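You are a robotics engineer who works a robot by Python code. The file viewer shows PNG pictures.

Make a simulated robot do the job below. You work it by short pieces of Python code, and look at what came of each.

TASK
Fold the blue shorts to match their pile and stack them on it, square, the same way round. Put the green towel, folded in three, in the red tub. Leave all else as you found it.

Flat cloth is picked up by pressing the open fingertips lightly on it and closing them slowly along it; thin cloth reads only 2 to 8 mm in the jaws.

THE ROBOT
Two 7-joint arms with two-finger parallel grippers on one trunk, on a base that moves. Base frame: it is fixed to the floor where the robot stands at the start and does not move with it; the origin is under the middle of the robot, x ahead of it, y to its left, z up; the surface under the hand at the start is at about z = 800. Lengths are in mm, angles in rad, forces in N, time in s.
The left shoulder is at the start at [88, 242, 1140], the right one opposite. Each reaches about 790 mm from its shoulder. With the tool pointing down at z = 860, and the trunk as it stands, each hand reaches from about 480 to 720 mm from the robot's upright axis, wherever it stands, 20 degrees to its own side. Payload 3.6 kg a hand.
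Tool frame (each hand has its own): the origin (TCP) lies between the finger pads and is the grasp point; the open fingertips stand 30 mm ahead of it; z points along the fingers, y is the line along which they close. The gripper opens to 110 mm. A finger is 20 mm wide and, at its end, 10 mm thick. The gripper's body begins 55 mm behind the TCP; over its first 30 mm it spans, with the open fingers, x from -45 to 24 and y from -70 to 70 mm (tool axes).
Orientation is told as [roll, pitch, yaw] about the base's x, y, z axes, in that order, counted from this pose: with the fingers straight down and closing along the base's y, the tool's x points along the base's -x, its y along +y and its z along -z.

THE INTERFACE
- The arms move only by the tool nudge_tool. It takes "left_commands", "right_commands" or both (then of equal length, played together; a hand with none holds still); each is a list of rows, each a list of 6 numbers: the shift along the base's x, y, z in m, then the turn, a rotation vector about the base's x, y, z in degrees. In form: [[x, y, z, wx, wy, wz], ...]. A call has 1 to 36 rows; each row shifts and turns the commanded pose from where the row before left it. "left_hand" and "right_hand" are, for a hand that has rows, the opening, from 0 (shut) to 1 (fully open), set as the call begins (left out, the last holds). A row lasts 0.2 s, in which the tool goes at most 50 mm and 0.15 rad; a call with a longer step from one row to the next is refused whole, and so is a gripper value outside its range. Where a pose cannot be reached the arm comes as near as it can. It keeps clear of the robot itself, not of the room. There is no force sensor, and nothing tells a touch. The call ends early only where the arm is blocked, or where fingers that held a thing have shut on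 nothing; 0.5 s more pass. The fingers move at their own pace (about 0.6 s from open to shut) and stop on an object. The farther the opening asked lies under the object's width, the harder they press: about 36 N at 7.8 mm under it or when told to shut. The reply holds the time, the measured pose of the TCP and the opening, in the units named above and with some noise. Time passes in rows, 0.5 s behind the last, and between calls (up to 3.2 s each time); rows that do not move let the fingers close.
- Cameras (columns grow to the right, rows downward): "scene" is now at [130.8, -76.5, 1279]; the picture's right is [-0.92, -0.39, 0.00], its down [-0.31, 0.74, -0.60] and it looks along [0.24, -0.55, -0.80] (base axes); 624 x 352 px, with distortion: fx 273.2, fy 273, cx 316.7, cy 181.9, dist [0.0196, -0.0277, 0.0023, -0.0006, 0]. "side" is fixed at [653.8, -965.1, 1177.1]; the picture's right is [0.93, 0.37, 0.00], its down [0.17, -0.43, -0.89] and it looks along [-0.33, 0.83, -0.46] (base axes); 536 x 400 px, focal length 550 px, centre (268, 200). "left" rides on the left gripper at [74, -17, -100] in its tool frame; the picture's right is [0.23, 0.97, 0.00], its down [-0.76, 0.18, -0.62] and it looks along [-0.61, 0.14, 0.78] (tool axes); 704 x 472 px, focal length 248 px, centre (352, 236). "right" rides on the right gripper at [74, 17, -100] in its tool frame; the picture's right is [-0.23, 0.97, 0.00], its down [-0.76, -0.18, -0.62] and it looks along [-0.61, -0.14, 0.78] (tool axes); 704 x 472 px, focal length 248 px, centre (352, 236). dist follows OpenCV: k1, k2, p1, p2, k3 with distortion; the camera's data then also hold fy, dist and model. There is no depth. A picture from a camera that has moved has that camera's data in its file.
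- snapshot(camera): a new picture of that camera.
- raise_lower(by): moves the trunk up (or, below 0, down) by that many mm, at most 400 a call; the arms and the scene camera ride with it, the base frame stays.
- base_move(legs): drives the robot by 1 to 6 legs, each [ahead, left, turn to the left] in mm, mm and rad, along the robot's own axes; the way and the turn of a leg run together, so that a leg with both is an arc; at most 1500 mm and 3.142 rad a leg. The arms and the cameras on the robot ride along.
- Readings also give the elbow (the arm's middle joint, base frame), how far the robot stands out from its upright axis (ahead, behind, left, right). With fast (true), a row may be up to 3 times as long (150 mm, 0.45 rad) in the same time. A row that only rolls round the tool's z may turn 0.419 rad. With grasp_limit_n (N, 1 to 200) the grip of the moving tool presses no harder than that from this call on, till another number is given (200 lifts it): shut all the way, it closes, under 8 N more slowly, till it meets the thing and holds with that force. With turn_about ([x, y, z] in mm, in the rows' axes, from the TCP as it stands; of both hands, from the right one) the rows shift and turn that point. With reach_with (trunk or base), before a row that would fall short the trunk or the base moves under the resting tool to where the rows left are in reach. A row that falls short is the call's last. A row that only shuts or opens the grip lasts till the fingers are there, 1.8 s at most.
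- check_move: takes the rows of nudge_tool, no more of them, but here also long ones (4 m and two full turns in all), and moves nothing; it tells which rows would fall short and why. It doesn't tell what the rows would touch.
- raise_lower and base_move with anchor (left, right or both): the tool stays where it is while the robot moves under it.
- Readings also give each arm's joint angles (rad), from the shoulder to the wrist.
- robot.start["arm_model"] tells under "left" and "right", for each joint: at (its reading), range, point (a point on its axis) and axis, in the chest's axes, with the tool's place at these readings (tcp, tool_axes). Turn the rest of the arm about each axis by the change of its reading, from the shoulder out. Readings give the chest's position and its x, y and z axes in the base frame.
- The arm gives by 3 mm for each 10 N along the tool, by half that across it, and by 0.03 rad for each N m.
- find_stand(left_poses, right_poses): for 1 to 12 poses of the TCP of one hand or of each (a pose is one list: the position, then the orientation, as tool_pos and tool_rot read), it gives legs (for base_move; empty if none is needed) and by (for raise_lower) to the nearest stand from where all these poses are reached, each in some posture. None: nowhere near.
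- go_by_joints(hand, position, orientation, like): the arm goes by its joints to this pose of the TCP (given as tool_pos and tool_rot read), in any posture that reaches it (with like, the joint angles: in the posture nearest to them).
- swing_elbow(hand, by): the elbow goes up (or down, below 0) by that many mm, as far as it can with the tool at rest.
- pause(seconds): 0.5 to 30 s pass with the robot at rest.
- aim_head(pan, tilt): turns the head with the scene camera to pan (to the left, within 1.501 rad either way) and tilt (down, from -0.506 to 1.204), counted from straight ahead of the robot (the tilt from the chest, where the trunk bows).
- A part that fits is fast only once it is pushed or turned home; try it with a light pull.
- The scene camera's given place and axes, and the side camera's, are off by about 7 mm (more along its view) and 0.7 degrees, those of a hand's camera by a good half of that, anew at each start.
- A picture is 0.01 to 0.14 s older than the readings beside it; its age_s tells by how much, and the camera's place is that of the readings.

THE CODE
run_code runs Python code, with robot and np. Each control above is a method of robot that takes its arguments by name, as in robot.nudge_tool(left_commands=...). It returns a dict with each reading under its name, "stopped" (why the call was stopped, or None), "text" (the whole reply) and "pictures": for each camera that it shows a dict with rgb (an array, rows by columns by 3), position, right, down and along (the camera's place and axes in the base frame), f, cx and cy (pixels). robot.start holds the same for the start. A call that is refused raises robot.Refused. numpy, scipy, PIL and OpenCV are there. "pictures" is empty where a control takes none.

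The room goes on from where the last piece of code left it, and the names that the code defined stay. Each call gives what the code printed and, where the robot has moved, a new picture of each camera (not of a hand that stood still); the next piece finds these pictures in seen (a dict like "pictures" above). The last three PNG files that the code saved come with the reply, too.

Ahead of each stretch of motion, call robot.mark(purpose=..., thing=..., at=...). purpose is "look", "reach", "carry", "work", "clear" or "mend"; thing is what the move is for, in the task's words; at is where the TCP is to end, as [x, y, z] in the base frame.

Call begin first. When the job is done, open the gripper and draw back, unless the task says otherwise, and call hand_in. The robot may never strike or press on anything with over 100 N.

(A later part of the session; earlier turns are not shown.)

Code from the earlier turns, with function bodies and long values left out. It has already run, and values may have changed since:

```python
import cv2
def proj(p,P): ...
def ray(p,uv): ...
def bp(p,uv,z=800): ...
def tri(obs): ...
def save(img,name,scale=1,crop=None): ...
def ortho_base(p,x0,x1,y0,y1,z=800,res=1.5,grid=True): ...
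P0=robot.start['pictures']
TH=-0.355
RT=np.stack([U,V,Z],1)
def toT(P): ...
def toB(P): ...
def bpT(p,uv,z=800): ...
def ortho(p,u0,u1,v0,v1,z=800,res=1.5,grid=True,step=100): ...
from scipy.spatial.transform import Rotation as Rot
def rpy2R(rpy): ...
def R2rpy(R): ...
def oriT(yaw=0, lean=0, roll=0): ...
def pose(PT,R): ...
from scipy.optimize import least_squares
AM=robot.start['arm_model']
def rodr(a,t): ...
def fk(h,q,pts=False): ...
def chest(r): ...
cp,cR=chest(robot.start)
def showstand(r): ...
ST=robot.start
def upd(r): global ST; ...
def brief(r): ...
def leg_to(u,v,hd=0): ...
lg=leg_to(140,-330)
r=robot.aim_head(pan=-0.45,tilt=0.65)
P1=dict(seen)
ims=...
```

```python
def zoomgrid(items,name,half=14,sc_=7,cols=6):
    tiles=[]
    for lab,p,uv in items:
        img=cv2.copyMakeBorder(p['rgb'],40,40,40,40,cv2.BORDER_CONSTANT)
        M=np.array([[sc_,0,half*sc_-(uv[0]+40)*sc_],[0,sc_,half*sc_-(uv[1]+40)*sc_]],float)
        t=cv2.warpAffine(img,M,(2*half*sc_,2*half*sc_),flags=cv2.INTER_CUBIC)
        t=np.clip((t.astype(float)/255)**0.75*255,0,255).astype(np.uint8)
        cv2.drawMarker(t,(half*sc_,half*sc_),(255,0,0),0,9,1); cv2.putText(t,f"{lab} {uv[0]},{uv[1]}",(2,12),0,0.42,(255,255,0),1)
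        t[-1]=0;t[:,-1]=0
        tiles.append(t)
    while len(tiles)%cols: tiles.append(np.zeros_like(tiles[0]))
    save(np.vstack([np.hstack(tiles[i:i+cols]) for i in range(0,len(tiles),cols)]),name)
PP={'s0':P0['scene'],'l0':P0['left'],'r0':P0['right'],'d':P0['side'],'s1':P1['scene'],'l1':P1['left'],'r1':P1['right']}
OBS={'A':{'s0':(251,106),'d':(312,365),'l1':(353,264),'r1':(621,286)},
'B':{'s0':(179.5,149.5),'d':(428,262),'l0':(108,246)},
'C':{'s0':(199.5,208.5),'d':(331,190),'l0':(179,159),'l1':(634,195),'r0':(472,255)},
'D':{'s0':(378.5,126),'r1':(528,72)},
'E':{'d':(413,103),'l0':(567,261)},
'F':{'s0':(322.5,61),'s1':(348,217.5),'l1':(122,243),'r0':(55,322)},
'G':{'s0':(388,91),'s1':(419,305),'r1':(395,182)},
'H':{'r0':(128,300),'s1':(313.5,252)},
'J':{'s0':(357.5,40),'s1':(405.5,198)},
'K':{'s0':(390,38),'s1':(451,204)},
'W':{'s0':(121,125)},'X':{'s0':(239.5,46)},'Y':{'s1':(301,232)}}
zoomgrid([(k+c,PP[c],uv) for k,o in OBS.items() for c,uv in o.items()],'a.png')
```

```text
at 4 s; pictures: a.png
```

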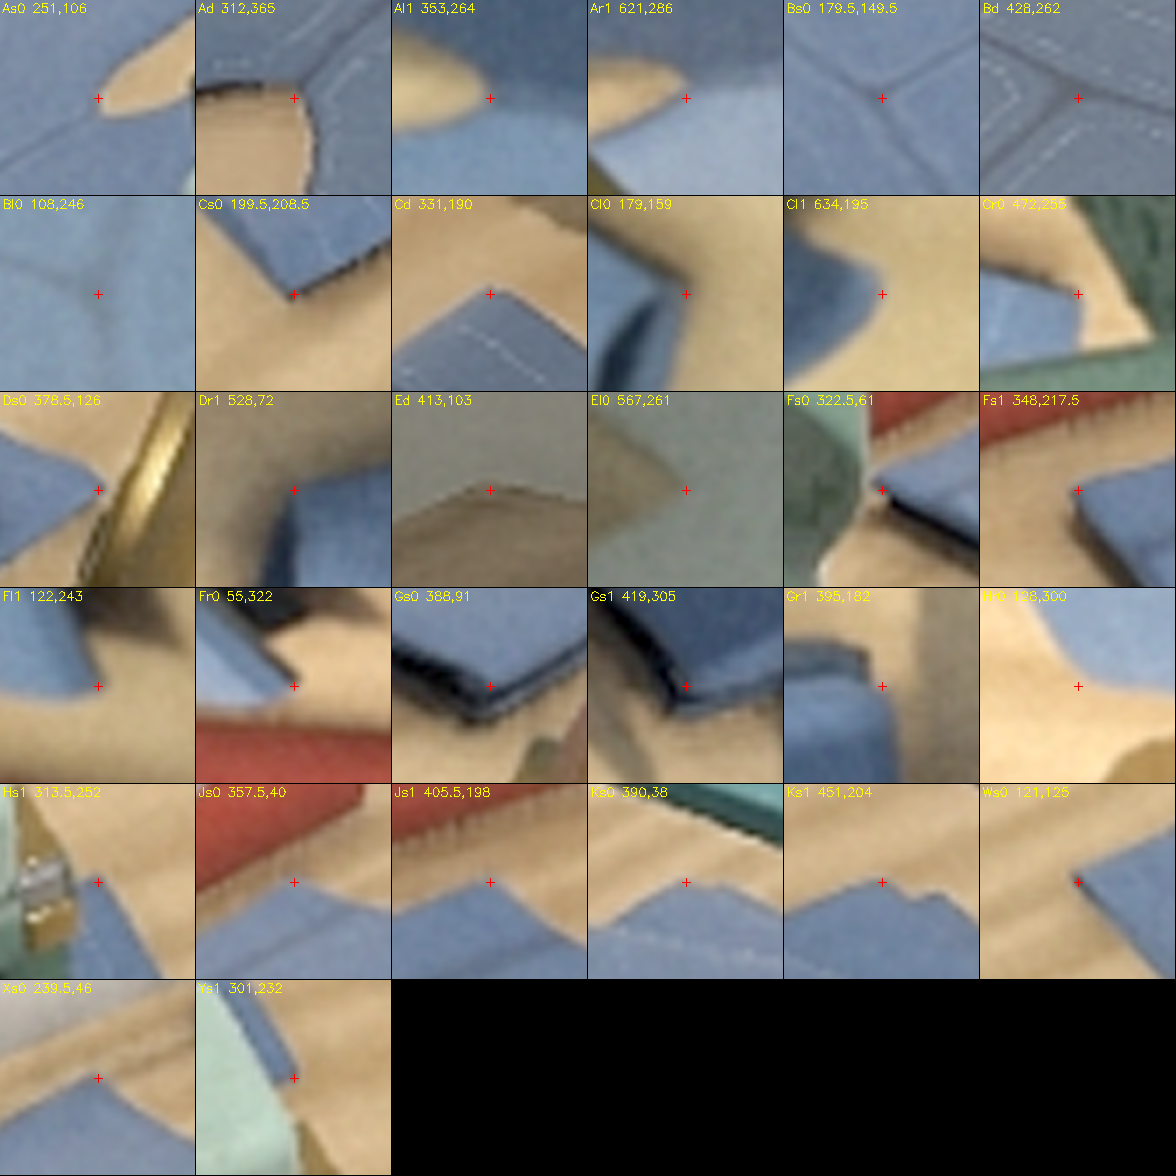

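```python
OBS={'A':{'s0':(251.3,107.5),'d':(312.5,363.3),'l1':(352.3,263.7),'r1':(621,283.5)},
'B':{'s0':(178.8,149.5),'d':(426.5,261.3),'l0':(107.5,246)},
'C':{'s0':(199.3,208.8),'d':(332,188.8),'l0':(179.5,157.5),'l1':(634,192.5),'r0':(472.5,254.5)},
'D':{'s0':(379.5,125.3),'r1':(528,71.7)},
'E':{'d':(412.5,102),'l0':(567,260.5)},
'F':{'s0':(321.3,60),'s1':(347.5,217.5),'l1':(122,244),'r0':(54,322.5)},
'G':{'s0':(388,91),'s1':(419.5,305.5),'r1':(395.5,182.5)},
'H':{'r0':(128,298.5),'s1':(314,251)},
'J':{'s0':(357.7,39.3),'s1':(405.7,197.3)},
'K':{'s0':(390,38),'s1':(450.7,203.7)}}
ZPRI={'A':(803,3),'B':(805,3),'E':(800,2),'H':(803,3),'D':(804,4),'C':(808,6)}
CAMOF={'s':'scene','l':'left','r':'right','d':'side'}
def corr(p,e):
    R=np.stack([p['right'],p['down'],p['along']],1); R=Rot.from_matrix(R).as_matrix()
    R2=R@Rot.from_rotvec(np.radians(e[3:6])).as_matrix()
    q=dict(p); q['position']=np.asarray(p['position'])+R@e[:3]; q['right'],q['down'],q['along']=R2.T
    return q
def bundle(PP,OBS,ZPRI):
    cams=['s','l','r','d']; pics=list(PP); pts=list(OBS)
    X0=np.array([tri([(PP[c],uv) for c,uv in OBS[k].items()])[0] if len(OBS[k])>1 else bp(PP[list(OBS[k])[0]],list(OBS[k].values())[0])[0] for k in pts])
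    def un(x): return x[:24].reshape(4,6),x[24:24+6*len(pics)].reshape(-1,6),x[24+6*len(pics):].reshape(-1,3)
    def res(x):
        m,e,X=un(x); out=[]
        C={n:corr(PP[n],m[cams.index(n[0])]+e[i]) for i,n in enumerate(pics)}
        for j,k in enumerate(pts):
            for c,uv in OBS[k].items(): out+=list((proj(C[c],X[j])-uv)/0.8)
            if k in ZPRI: out.append((X[j,2]-ZPRI[k][0])/ZPRI[k][1])
        sg=np.array([[4,4,7,.6,.6,.6],[2.5,2.5,4,.35,.35,.35],[2.5,2.5,4,.35,.35,.35],[4,4,7,.6,.6,.6]])
        out+=list((m/sg).ravel())
        for i,n in enumerate(pics): out+=list(e[i]/(np.array([2,2,2,.25,.25,.25]) if n[0] in 'lr' else np.array([1,1,1,.12,.12,.12])))
        return np.array(out)
    s=least_squares(res,np.r_[np.zeros(24+6*len(pics)),X0.ravel()],loss='soft_l1')
    m,e,X=un(s.x); print('cost',s.cost); print(np.round(m,2).tolist())
    C={n:corr(PP[n],m[cams.index(n[0])]+e[i]) for i,n in enumerate(pics)}
    for j,k in enumerate(pts): print(k,toT(X[j]),{c:np.round(proj(C[c],X[j])-uv,1).tolist() for c,uv in OBS[k].items()})
    return {CAMOF[c]:m[i] for i,c in enumerate(cams)},C
MOUNT,CC=bundle(PP,OBS,ZPRI)
def cal(pics): return {c:corr(p,MOUNT[c]) for c,p in pics.items()}
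print('W',bpT(CC['s0'],(120.5,124),804),'X',bpT(CC['s0'],(239.5,46),804),'Y',bpT(CC['s1'],(301.3,231.5),803))
save(ortho(CC['s0'],330,1100,-1050,100,z=804,res=1.1,step=50),'a.png')
save(ortho(CC['s1'],330,1100,-1050,100,z=804,res=1.1,step=50),'b.png')
```

```text
cost 16.273896939105484
[[1.48, -1.39, -20.19, 0.46, 0.11, -0.04], [-1.91, -2.86, -4.09, 0.59, -0.02, -0.15], [7.41, 1.65, 1.46, -0.15, 0.37, -0.07], [-0.73, -0.73, -1.41, -0.4, -0.18, -0.73]]
A [ 720.  -360.4  800.6] {'s0': [0.3, 0.1], 'd': [-0.0, -0.1], 'l1': [0.0, 0.4], 'r1': [-0.0, -0.1]}
B [ 717.2 -131.7  803.3] {'s0': [0.2, -0.4], 'd': [0.6, -0.4], 'l0': [0.0, -0.8]}
C [523.4 -69.1 811. ] {'s0': [-0.9, 0.1], 'd': [-1.6, 0.9], 'l0': [-0.2, 0.7], 'l1': [0.1, -0.3], 'r0': [0.1, 0.0]}
D [ 405.6 -546.9  804.5] {'s0': [0.4, 0.3], 'r1': [0.0, 0.1]}
E [379.1 437.9 800.3] {'d': [0.2, -0.1], 'l0': [-0.0, -0.2]}
F [ 732.7 -667.3  819.2] {'s0': [-0.1, -0.5], 's1': [-0.5, -0.2], 'l1': [-0.0, -0.2], 'r0': [-0.0, -0.2]}
G [ 466.3 -664.4  824.6] {'s0': [-0.3, 0.1], 's1': [0.2, -0.2], 'r1': [0.0, -0.1]}
H [ 682.3 -549.4  802.4] {'r0': [0.2, 0.5], 's1': [0.6, 0.4]}
J [ 726.5 -855.9  823. ] {'s0': [0.2, 0.1], 's1': [-0.1, -0.1]}
K [ 653.5 -953.4  818.9] {'s0': [-0.1, -0.0], 's1': [0.1, 0.0]}
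W [[916.6 -71.8 804. ]] X [[1030.5 -551.4  804. ]] Y [[ 753.4 -546.2  803. ]]
at 4 s; pictures: a.png, b.png
```

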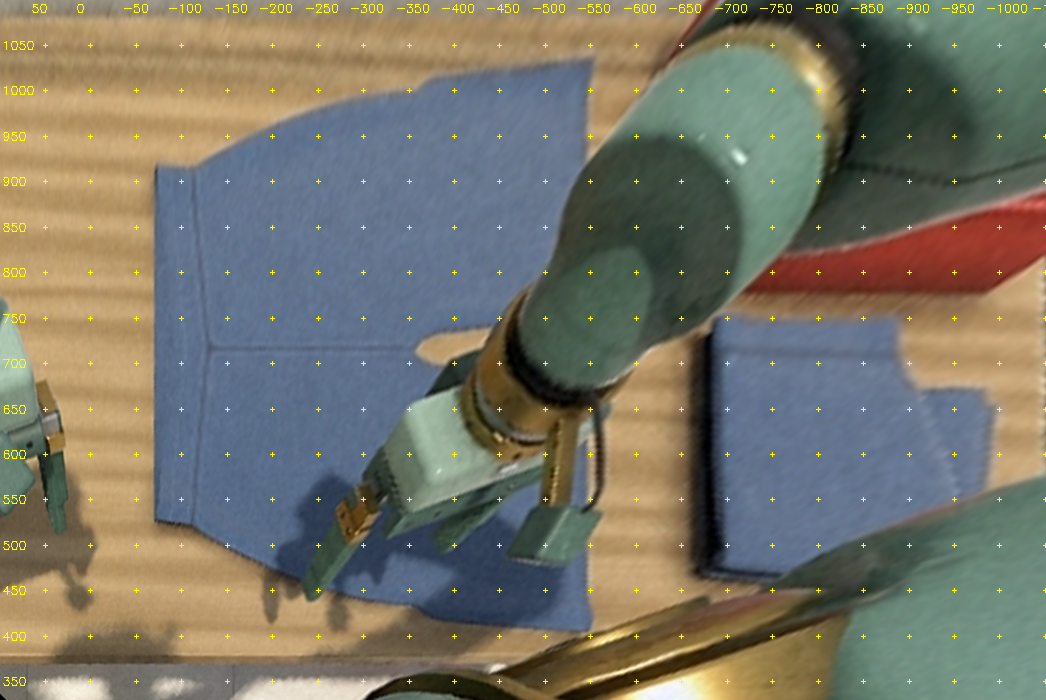

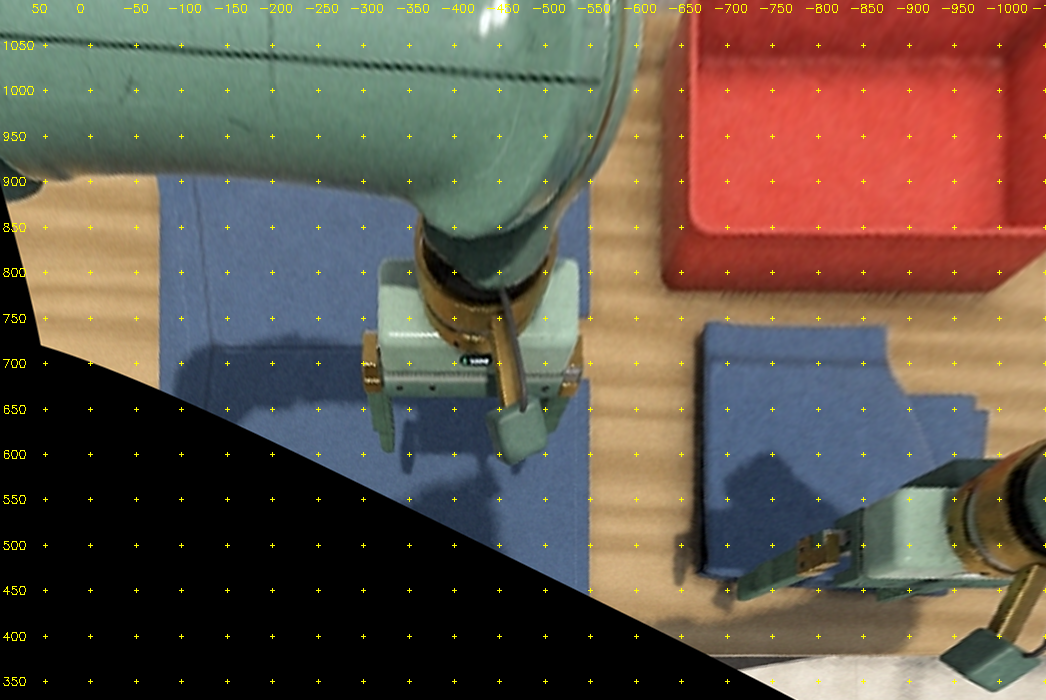

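```python
from scipy.spatial.transform import Slerp
from scipy.interpolate import CubicSpline, PchipInterpolator
def cur(h): return toT(ST[h+'_tool_pos']), rpy2R(ST[h+'_tool_rot'])
def rows_from(poses):
    rows=[]
    for (p0,R0_),(p1,R1_) in zip(poses[:-1],poses[1:]):
        d=toB(np.asarray(p1)-np.asarray(p0))/1000; w=Rot.from_matrix(R1_@R0_.T).as_rotvec(degrees=True)
        rows.append([float(x) for x in np.r_[d,w]])
    return rows
def curve(wps,step=40,astep=0.12):
    P=np.array([w[0] for w in wps],float); Rs=Rot.from_matrix([w[1] for w in wps])
    seg=[max(np.linalg.norm(P[i+1]-P[i])/step,(Rs[i+1]*Rs[i].inv()).magnitude()/astep,1e-3) for i in range(len(P)-1)]
    t=np.r_[0,np.cumsum(seg)]
    f=PchipInterpolator(t,P); s=Slerp(t,Rs)
    tt=np.linspace(0,t[-1],200); PPp=f(tt); RR=s(tt)
    c=np.r_[0,np.cumsum(np.maximum(np.linalg.norm(np.diff(PPp,axis=0),axis=1)/step,(RR[1:]*RR[:-1].inv()).magnitude()/astep)+1e-9)]
    def at(x):
        ti=float(np.clip(np.interp(x*c[-1],c,tt),0,t[-1])); return f(ti),s(ti).as_matrix()
    return at,c[-1]
def ease(n):
    if n<4: return np.linspace(0,1,n+1)
    w=np.ones(n); w[0]=0.55; w[-1]=0.4; w[-2]=0.8
    return np.r_[0,np.cumsum(w)]/w.sum()
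def plan(left=None,right=None,step=42,astep=0.125,n=None,start=None):
    C={}
    for h,w in(('left',left),('right',right)):
        if w is not None: C[h]=curve([(start or {}).get(h) or cur(h)]+list(w),step,astep)
    if n is None:
        L=max(c[1] for c in C.values()); n=int(np.ceil(L)) if L<=3 else int(np.ceil(L+1.25))
        n=max(n,1)
    return {h+'_commands':rows_from([c[0](x) for x in ease(n)]) for h,c in C.items()}
def chk(kw):
    r=robot.check_move(**{k:v for k,v in kw.items() if k.endswith('commands')}); print(len(list(kw.values())[0]),'rows:',r['text']); return r
def tipto(tip,R): # TCP for the middle of the fingertips at tip (table frame)
    return np.asarray(tip,float)-30*(RT.T@R)[:,2]
for lean in (15,30):
    R=oriT(0,lean)
    chk(plan(left=[(tipto([895,-115,810],R),R)],right=[([700,-600,960],R),(tipto([1005,-505,810],R),R)]))
```

```text
17 rows: left hand would fall short: row 16, 17 (row 16: the arm is stretched; short by 25.0 mm and 0.017 rad; the last pose is in reach with the trunk moved by -150.0 mm; with reach_with the robot looks for a place from which the rows are in reach)
right hand would fall short: row 12, 13, 14, 15, 16, 17 (row 12: joint 7 at its end (1 is at the shoulder); short by 19.0 mm and 0.0 rad; no clear posture reaches the last pose from here; it does with the base 200.0 mm ahead and 0.0 to the left; with reach_with the robot looks for a place from which the rows are in reach)
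17 rows: right hand would fall short: row 14, 15, 16, 17 (row 14: joint 7 at its end (1 is at the shoulder); short by 18.0 mm and 0.0 rad; the last pose is in reach with the trunk moved by -200.0 mm; with reach_with the robot looks for a place from which the rows are in reach)
at 4 s; pictures: scene, side
```

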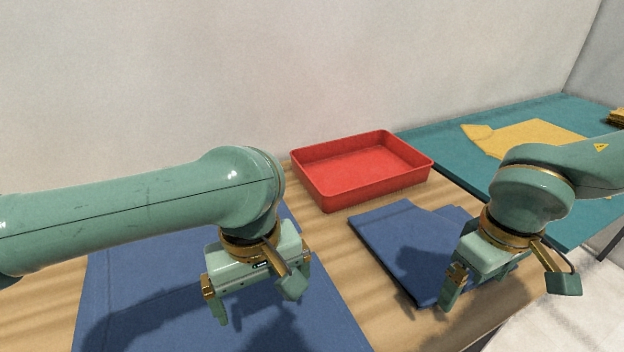

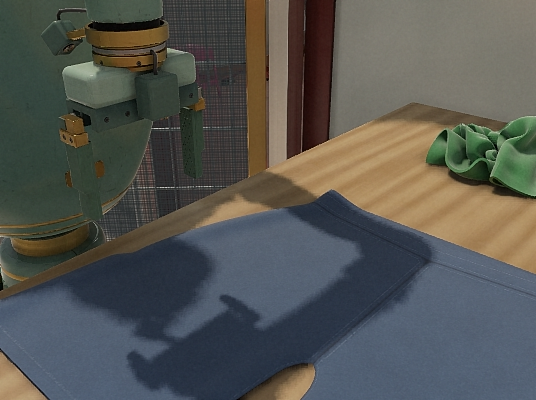

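```python
def chest_at(a,v,hd=0,dz=0,bow=0.19):
    Rz=Rot.from_euler('z',TH+hd).as_matrix()
    return toB([a,v,0])+Rz@np.array([66,0,1149+dz]), Rz@Rot.from_euler('y',bow).as_matrix()
def ik(h,PT,R,ch,q0,iters=60,wnull=0.0,qref=None):
    cp,cR=ch; Pd=cR.T@(toB(PT)-cp); Rd=cR.T@R; q=np.array(q0,float); rg=np.array(AM[h]['range'])
    for it in range(iters):
        P,Rt,J,A=fk(h,q,True)
        e=np.r_[(Pd-P)/200,Rot.from_matrix(Rd@Rt.T).as_rotvec()]
        Jm=np.vstack([np.cross(A,P-J).T/200,A.T])
        if np.linalg.norm(e)<1e-3 and (wnull==0 or it>25): break
        free=np.ones(7)
        for _ in range(2):
            Jf=Jm*free; Ji=Jf.T@np.linalg.inv(Jf@Jf.T+2e-3*np.eye(6)); dq=Ji@e
            if wnull and it<25: dq+=wnull*(np.eye(7)-Ji@Jf)@((qref-q)*free)*free
            free=free*~(((q<=rg[:,0]+0.031)&(dq<0))|((q>=rg[:,1]-0.031)&(dq>0)))
        q=np.clip(q+dq*min(1,0.4/max(abs(dq).max(),1e-9)),rg[:,0]+0.03,rg[:,1]-0.03)
    P,Rt,J,A=fk(h,q,True)
    return q,np.linalg.norm(Pd-P),Rot.from_matrix(Rd@Rt.T).magnitude(),toT(cR@J[3]+cp)
def sols(h,PT,R,ch,n=40,seed=0):
    rng=np.random.default_rng(seed); rg=np.array(AM[h]['range']); out=[]
    for i in range(n):
        q,e,a,el=ik(h,PT,R,ch,rng.uniform(rg[:,0],rg[:,1]))
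        if e<2 and a<0.01: out.append((q,el))
    out.sort(key=lambda s:(np.sign(s[0][5]),s[0][2]))
    return out
def psols(*a,**k):
    for q,el in sols(*a,**k): print('  ',np.round(q,2).tolist(),el)
ch=chest_at(185,-340,0.22,-40); R=oriT(0,33)
print('R grasp'); psols('right',tipto([1003,-505,806],R),R,ch,n=25)
print('L grasp'); psols('left',tipto([893,-115,806],R),R,ch,n=25)
ch=chest_at(-20,-310,0,-40); R=oriT(0,40)
print('R end'); psols('right',tipto([430,-505,815],R),R,ch,n=25)
print('L end'); psols('left',tipto([540,-115,815],R),R,ch,n=25)
```

```text
R grasp
   [1.85, 0.39, -2.43, 0.8, 2.04, -0.68, 0.87] [ 632.3 -590.1 1107.4]
   [1.18, 0.17, -0.09, 0.8, 0.49, -1.44, 0.58] [ 598.5 -547.1  958. ]
   [1.18, 0.13, 0.01, 0.8, 0.41, -1.44, 0.54] [ 597.4 -537.2  956.7]
   [1.77, -0.2, 2.15, 0.8, -1.55, -0.74, -0.27] [ 616.1 -453.3 1089.7]
   [1.8, 0.43, -2.26, 0.8, -1.64, 0.76, -2.62] [ 631.1 -599.8 1096.9]
   [1.79, 0.44, -2.22, 0.8, -1.68, 0.78, -2.63] [ 630.8 -601.7 1094. ]
   [1.41, 0.48, -1.15, 0.79, -2.59, 1.2, -2.9] [ 616.  -613.8 1014.4]
   [1.36, 0.45, -0.99, 0.8, -2.72, 1.26, -2.97] [ 613.2 -608.9 1002.6]
   [1.35, 0.45, -0.98, 0.8, -2.74, 1.26, -2.97] [ 612.9 -608.2 1001.6]
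   [1.21, -0.02, 0.4, 0.8, 2.41, 1.41, 2.69] [ 595.  -500.3  962.1]
   [1.72, -0.22, 2.01, 0.8, 1.33, 0.81, 2.46] [ 613.4 -447.8 1078.5]
   [1.82, -0.16, 2.32, 0.8, 1.05, 0.66, 2.54] [ 619.3 -461.9 1101.5]
   [1.86, -0.11, 2.47, 0.8, 0.87, 0.59, 2.62] [ 622.2 -472.  1111.3]
L grasp
   [1.88, -0.01, -2.44, 0.86, 2.07, -0.63, 0.84] [ 524.6  -37.5 1117.1]
   [1.13, -0.25, -0.09, 0.86, 0.34, -1.48, 0.45] [ 486.8 -107.5  947.8]
   [1.13, -0.26, -0.08, 0.86, 0.33, -1.47, 0.44] [ 486.8 -108.7  947.9]
   [1.13, -0.28, -0.04, 0.86, 0.29, -1.47, 0.42] [ 486.7 -113.   948.4]
   [1.87, 0.01, -2.4, 0.86, -1.46, 0.65, -2.62] [ 524.2  -34.  1114. ]
   [1.85, 0.02, -2.36, 0.86, -1.51, 0.68, -2.61] [ 523.7  -30.9 1110.9]
   [1.5, 0.14, -1.44, 0.86, -2.45, 1.15, -2.85] [ 508.2   -4.2 1026.2]
   [1.48, 0.14, -1.4, 0.86, -2.49, 1.16, -2.87] [ 507.3   -5.1 1022. ]
   [1.39, 0.11, -1.17, 0.86, -2.7, 1.26, -2.97] [ 502.6  -12.6 1000.8]
   [1.13, -0.37, 0.18, 0.86, 2.42, 1.44, 2.61] [ 486.8 -135.6  954.4]
R end
   [2.12, 0.64, -2.51, 2.46, 0.84, -1.44, 2.61] [ 317.9 -723.4 1171.5]
   [0.44, 0.65, -0.65, 2.46, 0.9, -2.1, 1.61] [ 151.9 -727.5  858.3]
   [0.18, 0.18, -0.29, 2.46, 0.7, -2.15, 1.08] [  91.3 -600.3  794.2]
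   [0.1, -0.23, -0.1, 2.46, 0.46, -2.06, 0.58] [  67.9 -478.9  797.8]
   [-1.0, 2.54, 0.59, 2.46, 0.83, -1.42, 2.64] [ 320.6 -715.7 1179.5]
   [-1.0, 2.54, 0.59, 2.46, 0.83, -1.42, 2.64] [ 320.6 -715.7 1179.5]
   [0.54, 0.74, -0.77, 2.46, 2.68, 2.06, -2.82] [ 168.8 -748.1  881.7]
   [0.11, -0.16, -0.13, 2.46, 2.23, 2.08, 2.4] [  70.1 -499.3  793.7]
L end
   [2.15, 0.55, -2.49, 2.07, 0.89, -1.04, 2.3] [ 328.2   81.2 1184.4]
   [0.45, 0.03, -0.18, 2.07, 0.62, -2.0, 0.84] [173.8 -63.5 808.6]
   [0.43, -0.15, -0.06, 2.07, 0.48, -1.97, 0.62] [ 166.7 -117.5  810.2]
   [-1.05, 2.54, 0.72, 2.07, 0.91, -1.09, 2.24] [ 324.8   93.9 1169.8]
   [-1.05, 2.54, 0.72, 2.07, 0.91, -1.09, 2.24] [ 324.8   93.9 1169.8]
   [-1.05, 2.54, 0.72, 2.07, 0.91, -1.09, 2.24] [ 324.8   93.9 1169.8]
   [2.09, 0.61, -2.42, 2.07, -2.82, 1.1, -1.5] [ 324.6   94.4 1169.3]
   [2.07, 0.63, -2.38, 2.07, -2.82, 1.12, -1.54] [ 322.9   99.8 1162.2]
   [2.03, 0.66, -2.33, 2.07, -2.83, 1.15, -1.6] [ 320.2  107.1 1151.8]
   [2.03, 0.66, -2.32, 2.07, -2.83, 1.16, -1.6] [ 320.   107.6 1151. ]
   [2.03, 0.66, -2.32, 2.07, -2.83, 1.16, -1.6] [ 320.   107.7 1151. ]
   [0.69, 0.55, -0.65, 2.07, 2.83, 1.89, -2.97] [216.8  80.7 872.1]
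   [0.43, -0.26, 0.01, 2.07, 2.29, 1.94, 2.38] [ 164.7 -147.2  816.1]
at 4 s; pictures: none, as the robot has not moved
```

```python
def inrobot(p,xyh):
    x,y,th=xyh; Rz=Rot.from_euler('z',-th).as_matrix(); q=dict(p)
    q['position']=Rz@(p['position']-np.array([x,y,0]))
    for k in('right','down','along'): q[k]=Rz@p[k]
    return q
d0=inrobot(CC['d'],robot.start['robot x, y, heading']); d1=inrobot(cal(P1)['side'],ST['robot x, y, heading'])
print('badge',tri([(d0,(215,96)),(d1,(68,178))]))
im0=cv2.resize(d0['rgb'],None,fx=2,fy=2);im1=cv2.resize(d1['rgb'],None,fx=2,fy=2)
for im,d in((im0,d0),(im1,d1)):
    for rad,col in((150,(255,0,0)),(175,(255,255,0))):
        t=np.linspace(0,2*np.pi,60); uv=proj(d,np.c_[rad*np.cos(t),rad*np.sin(t),800+0*t])*2
        cv2.polylines(im,[uv.astype(np.int32)],True,col,1)
save(np.hstack([im0[:620,:600],im1[:620,:600]]),'a.png')
ch=chest_at(185,-340,0.22,0); R=oriT(0,33)
q0=np.array(ST['right_joint angles'])
q1,e,a,el=ik('right',[830,-505,960],R,ch,[1.2,0.7,-1.2,1.4,1.3,-1.3,1.2]); print(np.round(q1,2).tolist(),e,a,el)
for s_ in np.linspace(0,1,11):
    P,Rt=fk('right',q0+(q1-q0)*s_); print(toT(ch[1]@P+ch[0]), np.round((RT.T@ch[1]@Rt)[:,2],2).tolist())
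```

```text
badge (array([161.3, -30. , 857.3]), [array([0.1, 0.2]), array([-0.1, -0.3])])
[1.4, 0.93, -1.17, 1.84, 1.42, -1.74, 1.6] 0.032183387517909855 5.956525086546175e-05 [ 565.5 -742.5 1079.9]
[ 548.2 -641.9  942.6] [-0.0, 0.0, -1.0]
[ 578.6 -580.9  953.6] [0.08, 0.4, -0.91]
[ 625.3 -535.9  988.5] [0.25, 0.68, -0.69]
[ 681.2 -517.8 1032.7] [0.46, 0.79, -0.41]
[ 738.6 -525.4 1068.2] [0.66, 0.73, -0.18]
[ 790.6 -546.9 1081.9] [0.82, 0.56, -0.06]
[ 831.2 -566.6 1070.6] [0.93, 0.36, -0.1]
[ 856.2 -572.7 1040.8] [0.95, 0.2, -0.26]
[ 863.  -560.9 1004.9] [0.88, 0.1, -0.47]
[ 852.7 -535.7  975.2] [0.73, 0.05, -0.68]
[ 830. -505.  960.] [0.54, 0.0, -0.84]
at 4 s; pictures: a.png
```

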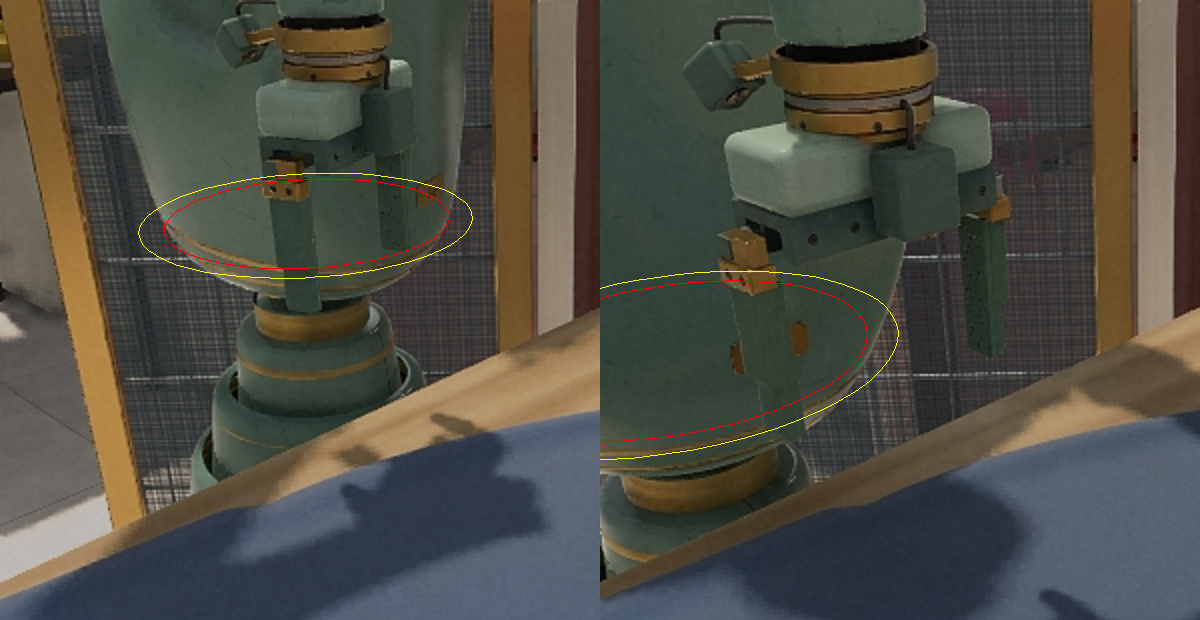

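```python
def mark(purpose,thing,PT): robot.mark(purpose=purpose,thing=thing,at=[round(float(x),1) for x in toB(PT)])
def go(kw,**extra):
    r=robot.nudge_tool(**kw,**extra); brief(r)
    if r['stopped'] or 'short' in r['text']: print(r['text'].split('time:')[0], [l for l in r['text'].split('\n') if 'short' in l])
    return r
R=oriT(0,33)
mark('reach','blue shorts, far waist corner',tipto([895,-120,806],R))
r=robot.base_move(legs=[leg_to(187,-340,0.22)]); brief(r)
kw=plan(left=[(tipto([850,-122,880],R),R)]); c=chk(kw)
if 'short' not in c['text']:
    r=go(kw,left_hand=70/110)
    mark('reach','blue shorts, far hem corner',tipto([1003,-500,806],R))
    pz=pose([890,-503,925],R)
    q1,e,a,el=ik('right',[890,-503,925],R,chest(ST),[1.4,0.8,-1.2,1.4,1.4,-1.5,1.3]); print(np.round(q1,2).tolist(),e,el)
    r=robot.go_by_joints(hand='right',position=pz[:3],orientation=pz[3:],like=[float(x) for x in q1]); brief(r)
```

```text
t=5.5 stopped=None
left: T[ 597.1 -317.3  968.2] z[0.0, 0.0, -1.0] y[-0.21, 0.98, 0.0] w=109.9 q=[1.801, 0.026, -1.564, 1.674, 2.229, -1.922, 2.269] elbow[ 528.7  -36.5 1153. ]
right: T[ 548.6 -641.4  943. ] z[-0.01, 0.0, -1.0] y[-0.21, 0.98, 0.0] w=109.9 q=[0.295, 2.115, -0.443, 2.506, -1.761, 1.124, -2.697] elbow[ 390.1 -819.4 1293. ]
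base T[ 186.3 -334.6] hd 0.215 chest T[ 250.7 -323.4 1147. ] bow 0.189 travel [-257.0, 506.0] out [470.0, 280.0, 300.0, 590.0]
9 rows: every row is in reach
t=7.7 stopped=None
left: T[ 834.8 -121.2  904.7] z[0.54, 0.0, -0.84] y[0.0, 1.0, 0.0] w=69.9 q=[1.484, 0.302, -1.37, 1.255, 1.283, -1.382, 1.171] elbow[ 494.5   44.7 1063.1]
right: T[ 549.5 -641.2  942.9] z[-0.01, 0.0, -1.0] y[-0.21, 0.98, 0.0] w=109.9 q=[0.293, 2.114, -0.443, 2.506, -1.765, 1.124, -2.695] elbow[ 391.2 -819.9 1292.9]
base T[ 186.4 -334.6] hd 0.215 chest T[ 251.7 -323.1 1147.2] bow 0.190 travel [-257.0, 506.0] out [710.0, 280.0, 380.0, 590.0]
[1.41, 0.81, -1.22, 1.54, 1.32, -1.54, 1.39] 0.02287189351856046 [ 584.6 -710.1 1069.2]
t=11.9 stopped=None
left: T[ 834.8 -121.6  905. ] z[0.54, 0.0, -0.84] y[0.0, 1.0, 0.0] w=69.9 q=[1.484, 0.302, -1.37, 1.257, 1.281, -1.381, 1.173] elbow[ 494.5   44.7 1063.1]
right: T[ 890.4 -503.   925. ] z[0.55, -0.0, -0.84] y[0.0, 1.0, -0.0] w=109.9 q=[1.381, 0.805, -1.192, 1.545, 1.304, -1.553, 1.396] elbow[ 583.5 -708.3 1064. ]
base T[ 186.4 -334.6] hd 0.215 chest T[ 251.6 -323.1 1147.3] bow 0.190 travel [-257.0, 506.0] out [710.0, 280.0, 380.0, 530.0]
at 12 s; pictures: scene, right, left, side
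```

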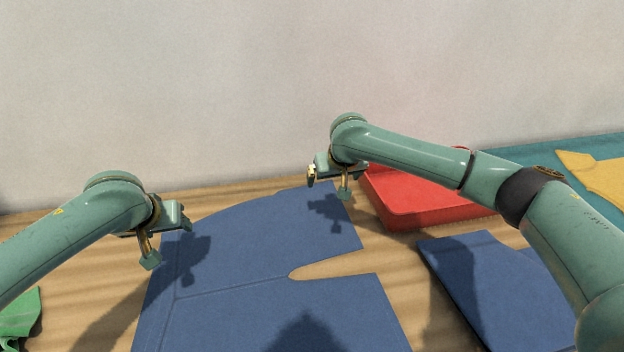

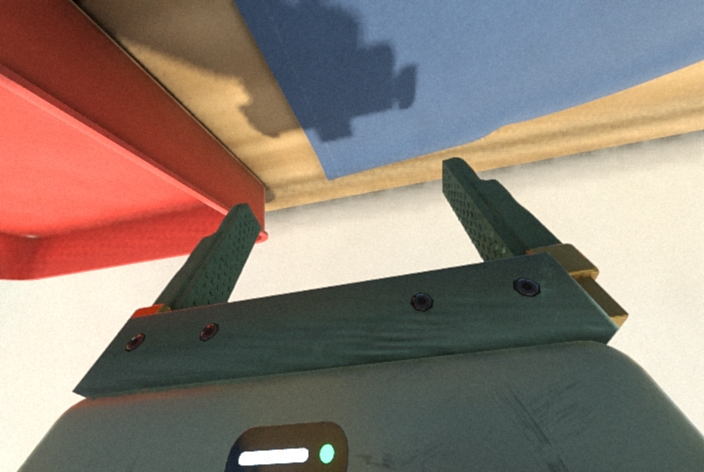

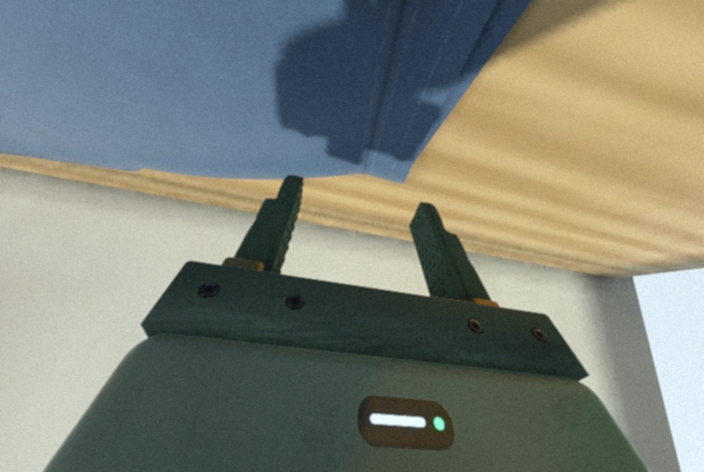

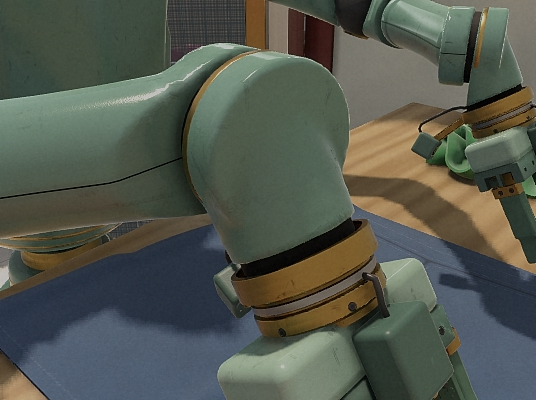

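```python
P2=dict(seen); C2=cal(P2)
print('hem corner',bpT(C2['right'],(328,179.5),804),bpT(P2['right'],(328,179.5),804))
print('waist corner',bpT(C2['left'],(404,182),804),bpT(P2['left'],(404,182),804))
print('back edge',bpT(C2['right'],[(275,208),(700,130)],800))
print('tub foot',bpT(C2['right'],[(80,5),(262,186)],800))
for h in('left','right'):
    p,R_=cur(h); w=ST[h+'_grip_width']
    pts=[toB(p)+R_@np.array([x,s*(w/2+y),30]) for s in(-1,1) for x in(-10,10) for y in (0,10)]
    im=cv2.resize(P2[h]['rgb'],None,fx=3,fy=3,interpolation=cv2.INTER_CUBIC)
    for q,col in((P2[h],(255,255,0)),(C2[h],(255,0,0))):
        for uv in proj(q,np.array(pts)): cv2.circle(im,(int(uv[0]*3+1),int(uv[1]*3+1)),2,col,-1)
    save(im[380:760,600:1500],h+'.png')
save(ortho(C2['scene'],500,1100,-1050,150,z=804,res=1.1,step=50),'a.png')
```

```text
hem corner [[1035.3 -538.8  804. ]] [[1026.6 -546.   804. ]]
waist corner [[924.8 -65.3 804. ]] [[935.7 -59.7 804. ]]
back edge [[1085.8 -634.5  800. ]
 [1110.6  -75.4  800. ]]
tub foot [[ 834.3 -612.9  800. ]
 [1024.5 -620.2  800. ]]
at 12 s; pictures: left.png, right.png, a.png
```

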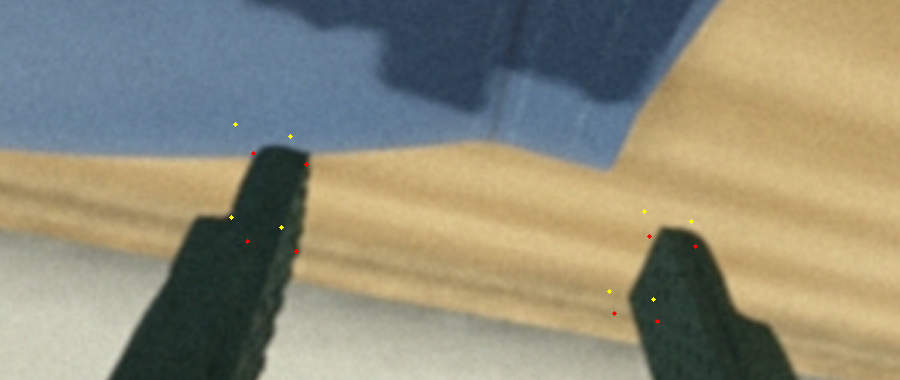

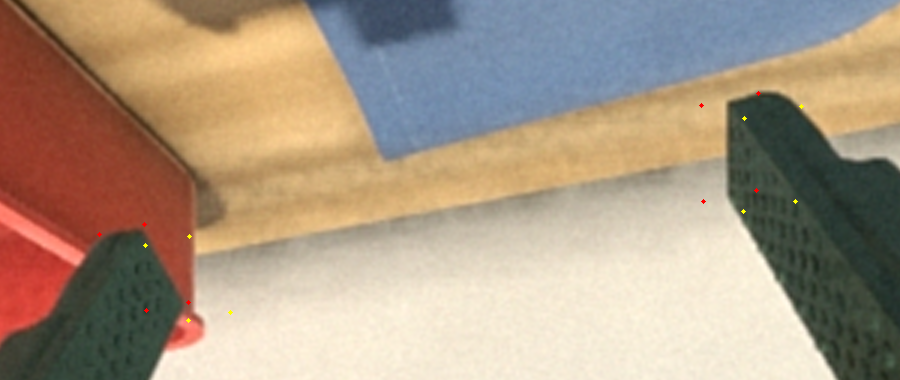

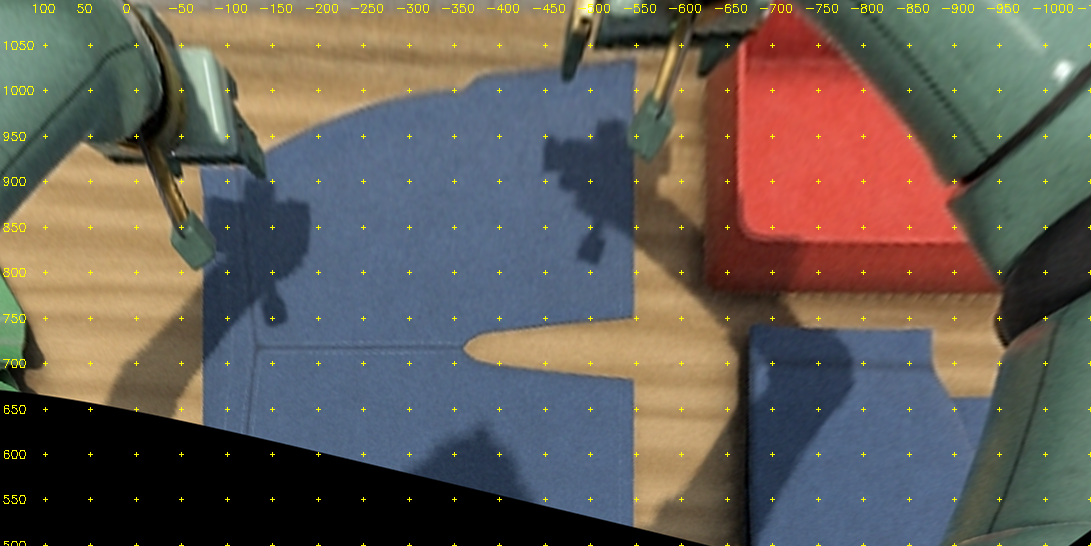

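```python
def toolcam(h):
    p,R_=toB(cur(h)[0]),cur(h)[1]; q=dict(P2[h]); q['position']=R_.T@(P2[h]['position']-p)
    for k in('right','down','along'): q[k]=R_.T@P2[h][k]
    return q
TC={h:toolcam(h) for h in('left','right')}; print({h:TC[h]['position'] for h in TC})
FT={'r':[((10,55,30),(442.3,160.3)),((-10,55,30),(442.3,192)),((10,-55,30),(247.3,202.7)),((-10,-55,30),(261.3,228))],
    'l':[((10,-35,30),(302.3,177.3)),((-10,-35,30),(299,208)),((10,35,30),(420.3,202)),((-10,35,30),(409.3,225.7)),((10,-55,30),(268,169)),((10,55,30),(451,208))]}
def bundle(PP,OBS,ZPRI,verbose=True):
    cams=['s','l','r','d']; pics=list(PP); pts=list(OBS)
    X0=np.array([tri([(PP[c],uv) for c,uv in OBS[k].items()])[0] if len(OBS[k])>1 else bp(PP[list(OBS[k])[0]],list(OBS[k].values())[0])[0] for k in pts])
    def un(x): return x[:24].reshape(4,6),x[24:24+6*len(pics)].reshape(-1,6),x[24+6*len(pics):].reshape(-1,3)
    def res(x):
        m,e,X=un(x); out=[]
        C={n:corr(PP[n],m[cams.index(n[0])]+e[i]) for i,n in enumerate(pics)}
        for j,k in enumerate(pts):
            for c,uv in OBS[k].items(): out+=list((proj(C[c],X[j])-uv)/0.8)
            if k in ZPRI: out.append((X[j,2]-ZPRI[k][0])/ZPRI[k][1])
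        for c in 'lr':
            q=corr(TC[CAMOF[c]],m[cams.index(c)])
            for X_,uv in FT[c]: out+=list((proj(q,np.array(X_,float))-uv)/1.5)
        sg=np.array([[4,4,10,.6,.6,.6],[2.5,2.5,4,.35,.35,.35],[2.5,2.5,4,.35,.35,.35],[4,4,7,.6,.6,.6]])
        out+=list((m/sg).ravel())
        for i,n in enumerate(pics): out+=list(e[i]/(np.array([2.5,2.5,2.5,.3,.3,.3]) if n[0] in 'lr' else np.array([1.5,1.5,1.5,.15,.15,.15])))
        return np.array(out)
    s=least_squares(res,np.r_[np.zeros(24+6*len(pics)),X0.ravel()],loss='soft_l1')
    m,e,X=un(s.x); print('cost',s.cost); print(np.round(m,2).tolist())
    C={n:corr(PP[n],m[cams.index(n[0])]+e[i]) for i,n in enumerate(pics)}
    for i,n in enumerate(pics): print(n,toT(C[n]['position']-corr(PP[n],m[cams.index(n[0])])['position']),np.round(e[i,3:],2).tolist())
    for j,k in enumerate(pts): print(k,toT(X[j]),{c:np.round(proj(C[c],X[j])-uv,1).tolist() for c,uv in OBS[k].items()})
    return {CAMOF[c]:m[i] for i,c in enumerate(cams)},C
PP.update({'s2':P2['scene'],'l2':P2['left'],'r2':P2['right']})
zoomgrid([('A',P2['scene'],(288,274.5)),('B',P2['scene'],(174,299)),('H',P2['scene'],(374,272)),('Y',P2['scene'],(363,249)),('F',P2['scene'],(416,241)),('J',P2['scene'],(486,229.5)),('X',P2['right'],(328,179.5)),('W',P2['left'],(404,182))],'a.png',cols=4)
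OBS['A']['s2']=(287.7,274.5);OBS['B']['s2']=(174,299);OBS['H']['s2']=(374,272);OBS['Y']={'s1':(301.3,231.5),'s2':(363,249)};OBS['F']['s2']=(416,241);OBS['J']['s2']=(486,229.5)
OBS['X']={'s0':(239.5,46),'r2':(328,179.5)};OBS['W']={'s0':(120.5,124),'l2':(404,182)}
ZPRI.update({'Y':(803,2),'X':(804,3),'W':(806,4)})
MOUNT,CC=bundle(PP,OBS,ZPRI)
```

```text
{'left': array([  73.7,  -17.9, -100.1]), 'right': array([  75.2,   16.4, -100.7])}
cost 27.045182482726037
[[3.6, -2.18, -18.76, 0.46, -0.28, -0.1], [-3.62, -1.76, -0.83, 0.4, 0.01, -0.11], [5.05, 0.27, 7.35, -0.35, 0.42, 0.02], [-0.04, 0.05, -2.44, -0.55, -0.02, -1.26]]
s0 [-0.1  0.3  0.6] [0.0, -0.02, 0.09]
l0 [ 1.2 -1.5 -0.8] [0.15, -0.05, -0.07]
r0 [0.9 4.1 2.7] [-0.25, 0.16, -0.09]
d [ 0.1 -0.1  0. ] [-0.03, -0.0, -0.03]
s1 [-0.1 -0.2 -0.1] [-0.02, 0.01, -0.02]
l1 [-1.5  0.4  0.1] [0.01, 0.14, -0.08]
r1 [1.1 2.5 1. ] [-0.06, 0.19, 0.1]
s2 [ 0.3 -0.4 -0. ] [0.04, -0.0, -0.07]
l2 [-1.2 -0.6 -2.5] [0.13, 0.0, -0.02]
r2 [-0.7 -2.4 -0.3] [0.01, -0.15, -0.03]
A [ 724.5 -359.9  799.9] {'s0': [0.4, 0.0], 'd': [0.0, 0.0], 'l1': [0.1, 0.8], 'r1': [0.1, 0.0], 's2': [0.2, 0.5]}
B [ 720.6 -130.1  802.8] {'s0': [0.3, -0.2], 'd': [0.5, -0.5], 'l0': [0.1, -0.6], 's2': [0.1, -0.2]}
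C [527.3 -68.2 809.6] {'s0': [-1.0, -0.0], 'd': [-1.3, 0.8], 'l0': [-0.2, 0.6], 'l1': [0.0, -0.3], 'r0': [0.2, 0.0]}
D [ 409.4 -547.6  802.7] {'s0': [0.5, 0.2], 'r1': [0.1, 0.1]}
E [382.8 436.4 800.4] {'d': [0.2, -0.1], 'l0': [-0.0, -0.2]}
F [ 737.6 -667.5  816.6] {'s0': [0.1, -0.3], 's1': [-0.3, -0.5], 'l1': [0.0, -0.3], 'r0': [-0.3, -0.4], 's2': [-1.0, -0.3]}
G [ 469.6 -664.5  822.6] {'s0': [-0.1, 0.2], 's1': [0.1, -0.3], 'r1': [0.0, -0.1]}
H [ 686.1 -546.9  801.8] {'r0': [0.4, 1.0], 's1': [0.0, 0.1], 's2': [1.4, 0.6]}
J [ 726.1 -849.7  825.1] {'s0': [0.7, 0.0], 's1': [-0.0, 0.3], 's2': [-0.2, -0.4]}
K [ 658.2 -951.7  817.1] {'s0': [-0.1, -0.0], 's1': [0.0, 0.0]}
Y [ 753.4 -543.6  803.1] {'s1': [0.1, 0.5], 's2': [-0.1, -0.4]}
X [1032.  -543.3  805.7] {'s0': [-0.8, 0.5], 'r2': [-0.2, -0.0]}
W [920.6 -69.1 806.3] {'s0': [-0.3, -0.4], 'l2': [-0.0, -0.2]}
at 12 s; pictures: a.png
```

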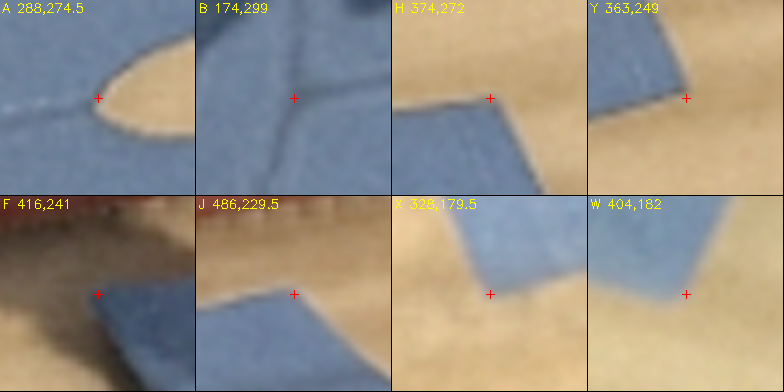

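```python
R=oriT(0,33)
tl=np.array([897,-121,811.]); tr=np.array([1005,-494,811.])
mark('reach','blue shorts, far corners',tipto(tr,R))
kw=plan(left=[(tipto(tl+[-6,0,25],R),R),(tipto(tl,R),R)],right=[(tipto(tr+[-8,0,25],R),R),(tipto(tr,R),R)],step=30)
c=chk(kw)
def tips():
    return {h:cur(h)[0]+30*(RT.T@cur(h)[1])[:,2] for h in('left','right')}
if 'short' not in c['text']:
    r=go(kw,right_hand=70/110); print(tips())
```

```text
6 rows: every row is in reach
t=14.3 stopped=None
left: T[ 880.4 -121.1  838.6] z[0.55, 0.0, -0.84] y[0.0, 1.0, 0.01] w=69.9 q=[1.415, 0.086, -1.361, 0.77, 1.196, -1.101, 0.866] elbow[ 509.2  -21.5 1041.1]
right: T[ 988.1 -494.7  836.2] z[0.54, 0.0, -0.84] y[-0.01, 1.0, -0.0] w=69.9 q=[1.375, 0.405, -1.159, 0.675, 1.171, -1.101, 0.838] elbow[ 616.  -591.8 1040.1]
base T[ 186.4 -334.6] hd 0.215 chest T[ 250.9 -323.2 1147.4] bow 0.189 travel [-257.0, 506.0] out [780.0, 280.0, 310.0, 410.0]
{'left': array([ 896.8, -121. ,  813.5]), 'right': array([1004.3, -494.6,  811. ])}
at 14 s; pictures: scene, right, left, side
```

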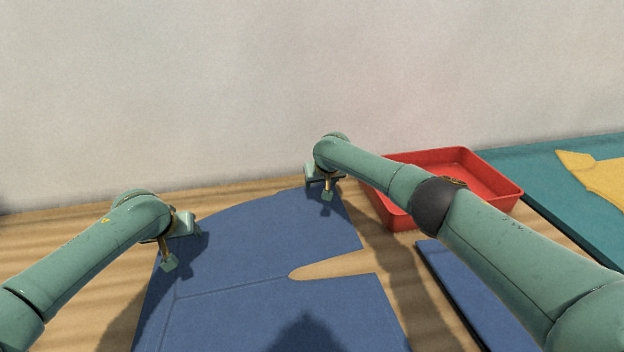

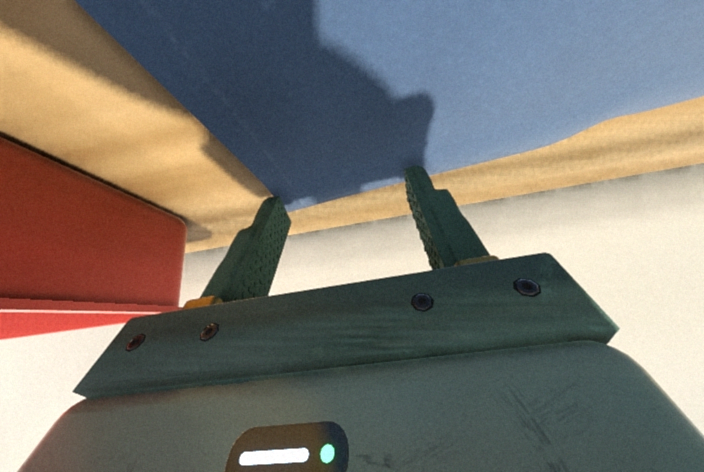

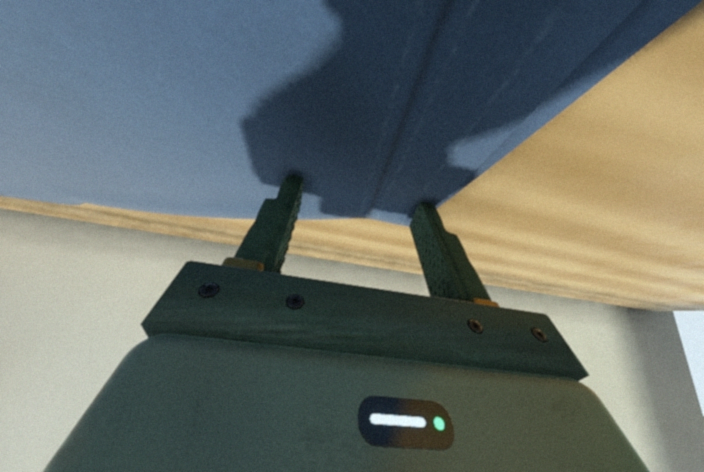

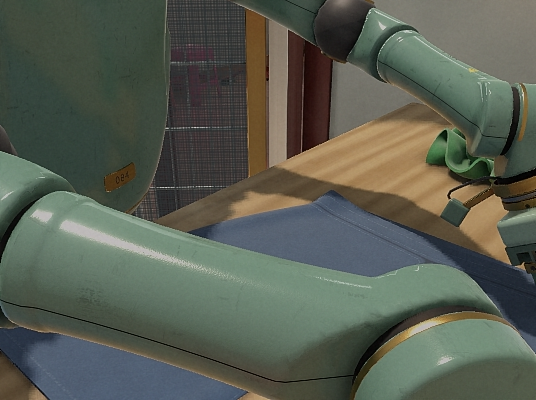

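```python
def row(d=(0,0,0),w=(0,0,0)): return [float(x) for x in np.r_[toB(d)/1000,toB(w)]]
r=go({'right_commands':[row((0,0,-3.5))]}); print(tips())
save(np.vstack([cv2.resize(r['pictures']['right']['rgb'][120:260,200:500],None,fx=3,fy=3),cv2.resize(seen['left']['rgb'][120:260,200:500],None,fx=3,fy=3)]),'a.png')
```

```text
t=14.9 stopped=None
left: T[ 880.4 -121.   838.6] z[0.55, 0.0, -0.84] y[0.0, 1.0, 0.01] w=69.9 q=[1.417, 0.086, -1.361, 0.77, 1.196, -1.101, 0.866] elbow[ 509.2  -21.5 1041.1]
right: T[ 988.5 -494.1  833. ] z[0.54, 0.01, -0.84] y[-0.01, 1.0, 0.0] w=69.9 q=[1.374, 0.398, -1.159, 0.66, 1.169, -1.089, 0.827] elbow[ 616.3 -589.3 1039. ]
base T[ 186.4 -334.6] hd 0.215 chest T[ 251.  -323.1 1147.4] bow 0.189 travel [-257.0, 506.0] out [780.0, 280.0, 310.0, 410.0]
{'left': array([ 896.8, -120.9,  813.5]), 'right': array([1004.7, -494. ,  807.8])}
Traceback (most recent call last):
  File "code18", line 4, in <module>
    save(np.vstack([cv2.resize(r['pictures']['right']['rgb'][120:260,200:500],None,fx=3,fy=3),cv2.resize(seen['left']['rgb'][120:260,200:500],None,fx=3,fy=3)]),'a.png')
                               ~~~~~~~~~~~~~^^^^^^^^^
KeyError: 'right'
at 15 s; pictures: scene, right, side
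```

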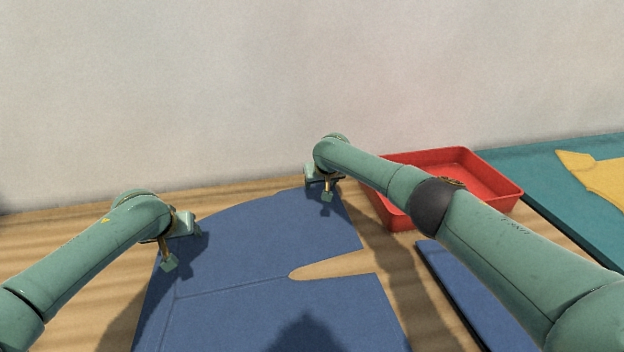

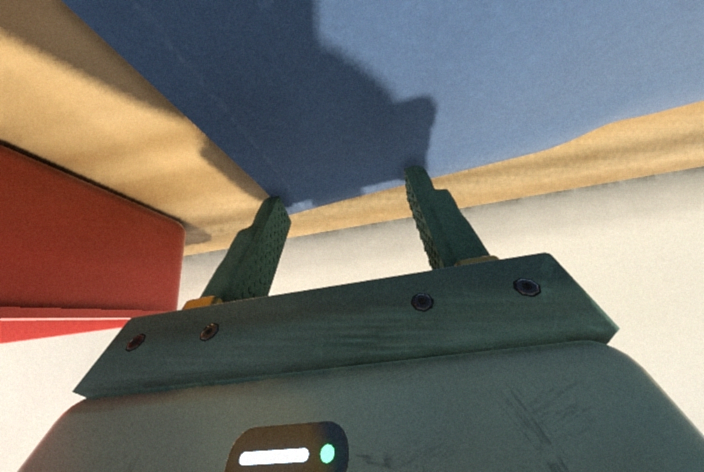

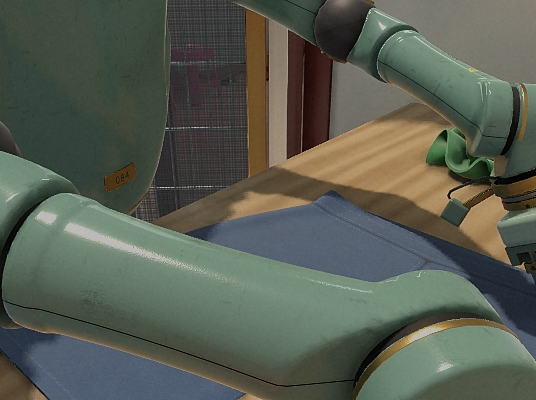

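```python
r=go({'right_commands':[row((0,0,-3))]}); print(tips())
def snap(c): return robot.snapshot(camera=c)['pictures'][c]
```

```text
t=15.4 stopped=None
left: T[ 880.4 -121.   838.6] z[0.55, 0.0, -0.84] y[0.0, 1.0, 0.01] w=69.9 q=[1.417, 0.086, -1.361, 0.77, 1.196, -1.101, 0.866] elbow[ 509.2  -21.5 1041.1]
right: T[ 988.1 -494.7  829.8] z[0.54, 0.01, -0.84] y[-0.01, 1.0, 0.0] w=69.9 q=[1.368, 0.394, -1.159, 0.651, 1.166, -1.079, 0.822] elbow[ 615.7 -588.5 1038. ]
base T[ 186.4 -334.6] hd 0.215 chest T[ 251.  -323.1 1147.4] bow 0.189 travel [-257.0, 506.0] out [780.0, 280.0, 310.0, 410.0]
{'left': array([ 896.8, -120.9,  813.5]), 'right': array([1004.3, -494.5,  804.6])}
at 15 s; pictures: scene, right, side
```

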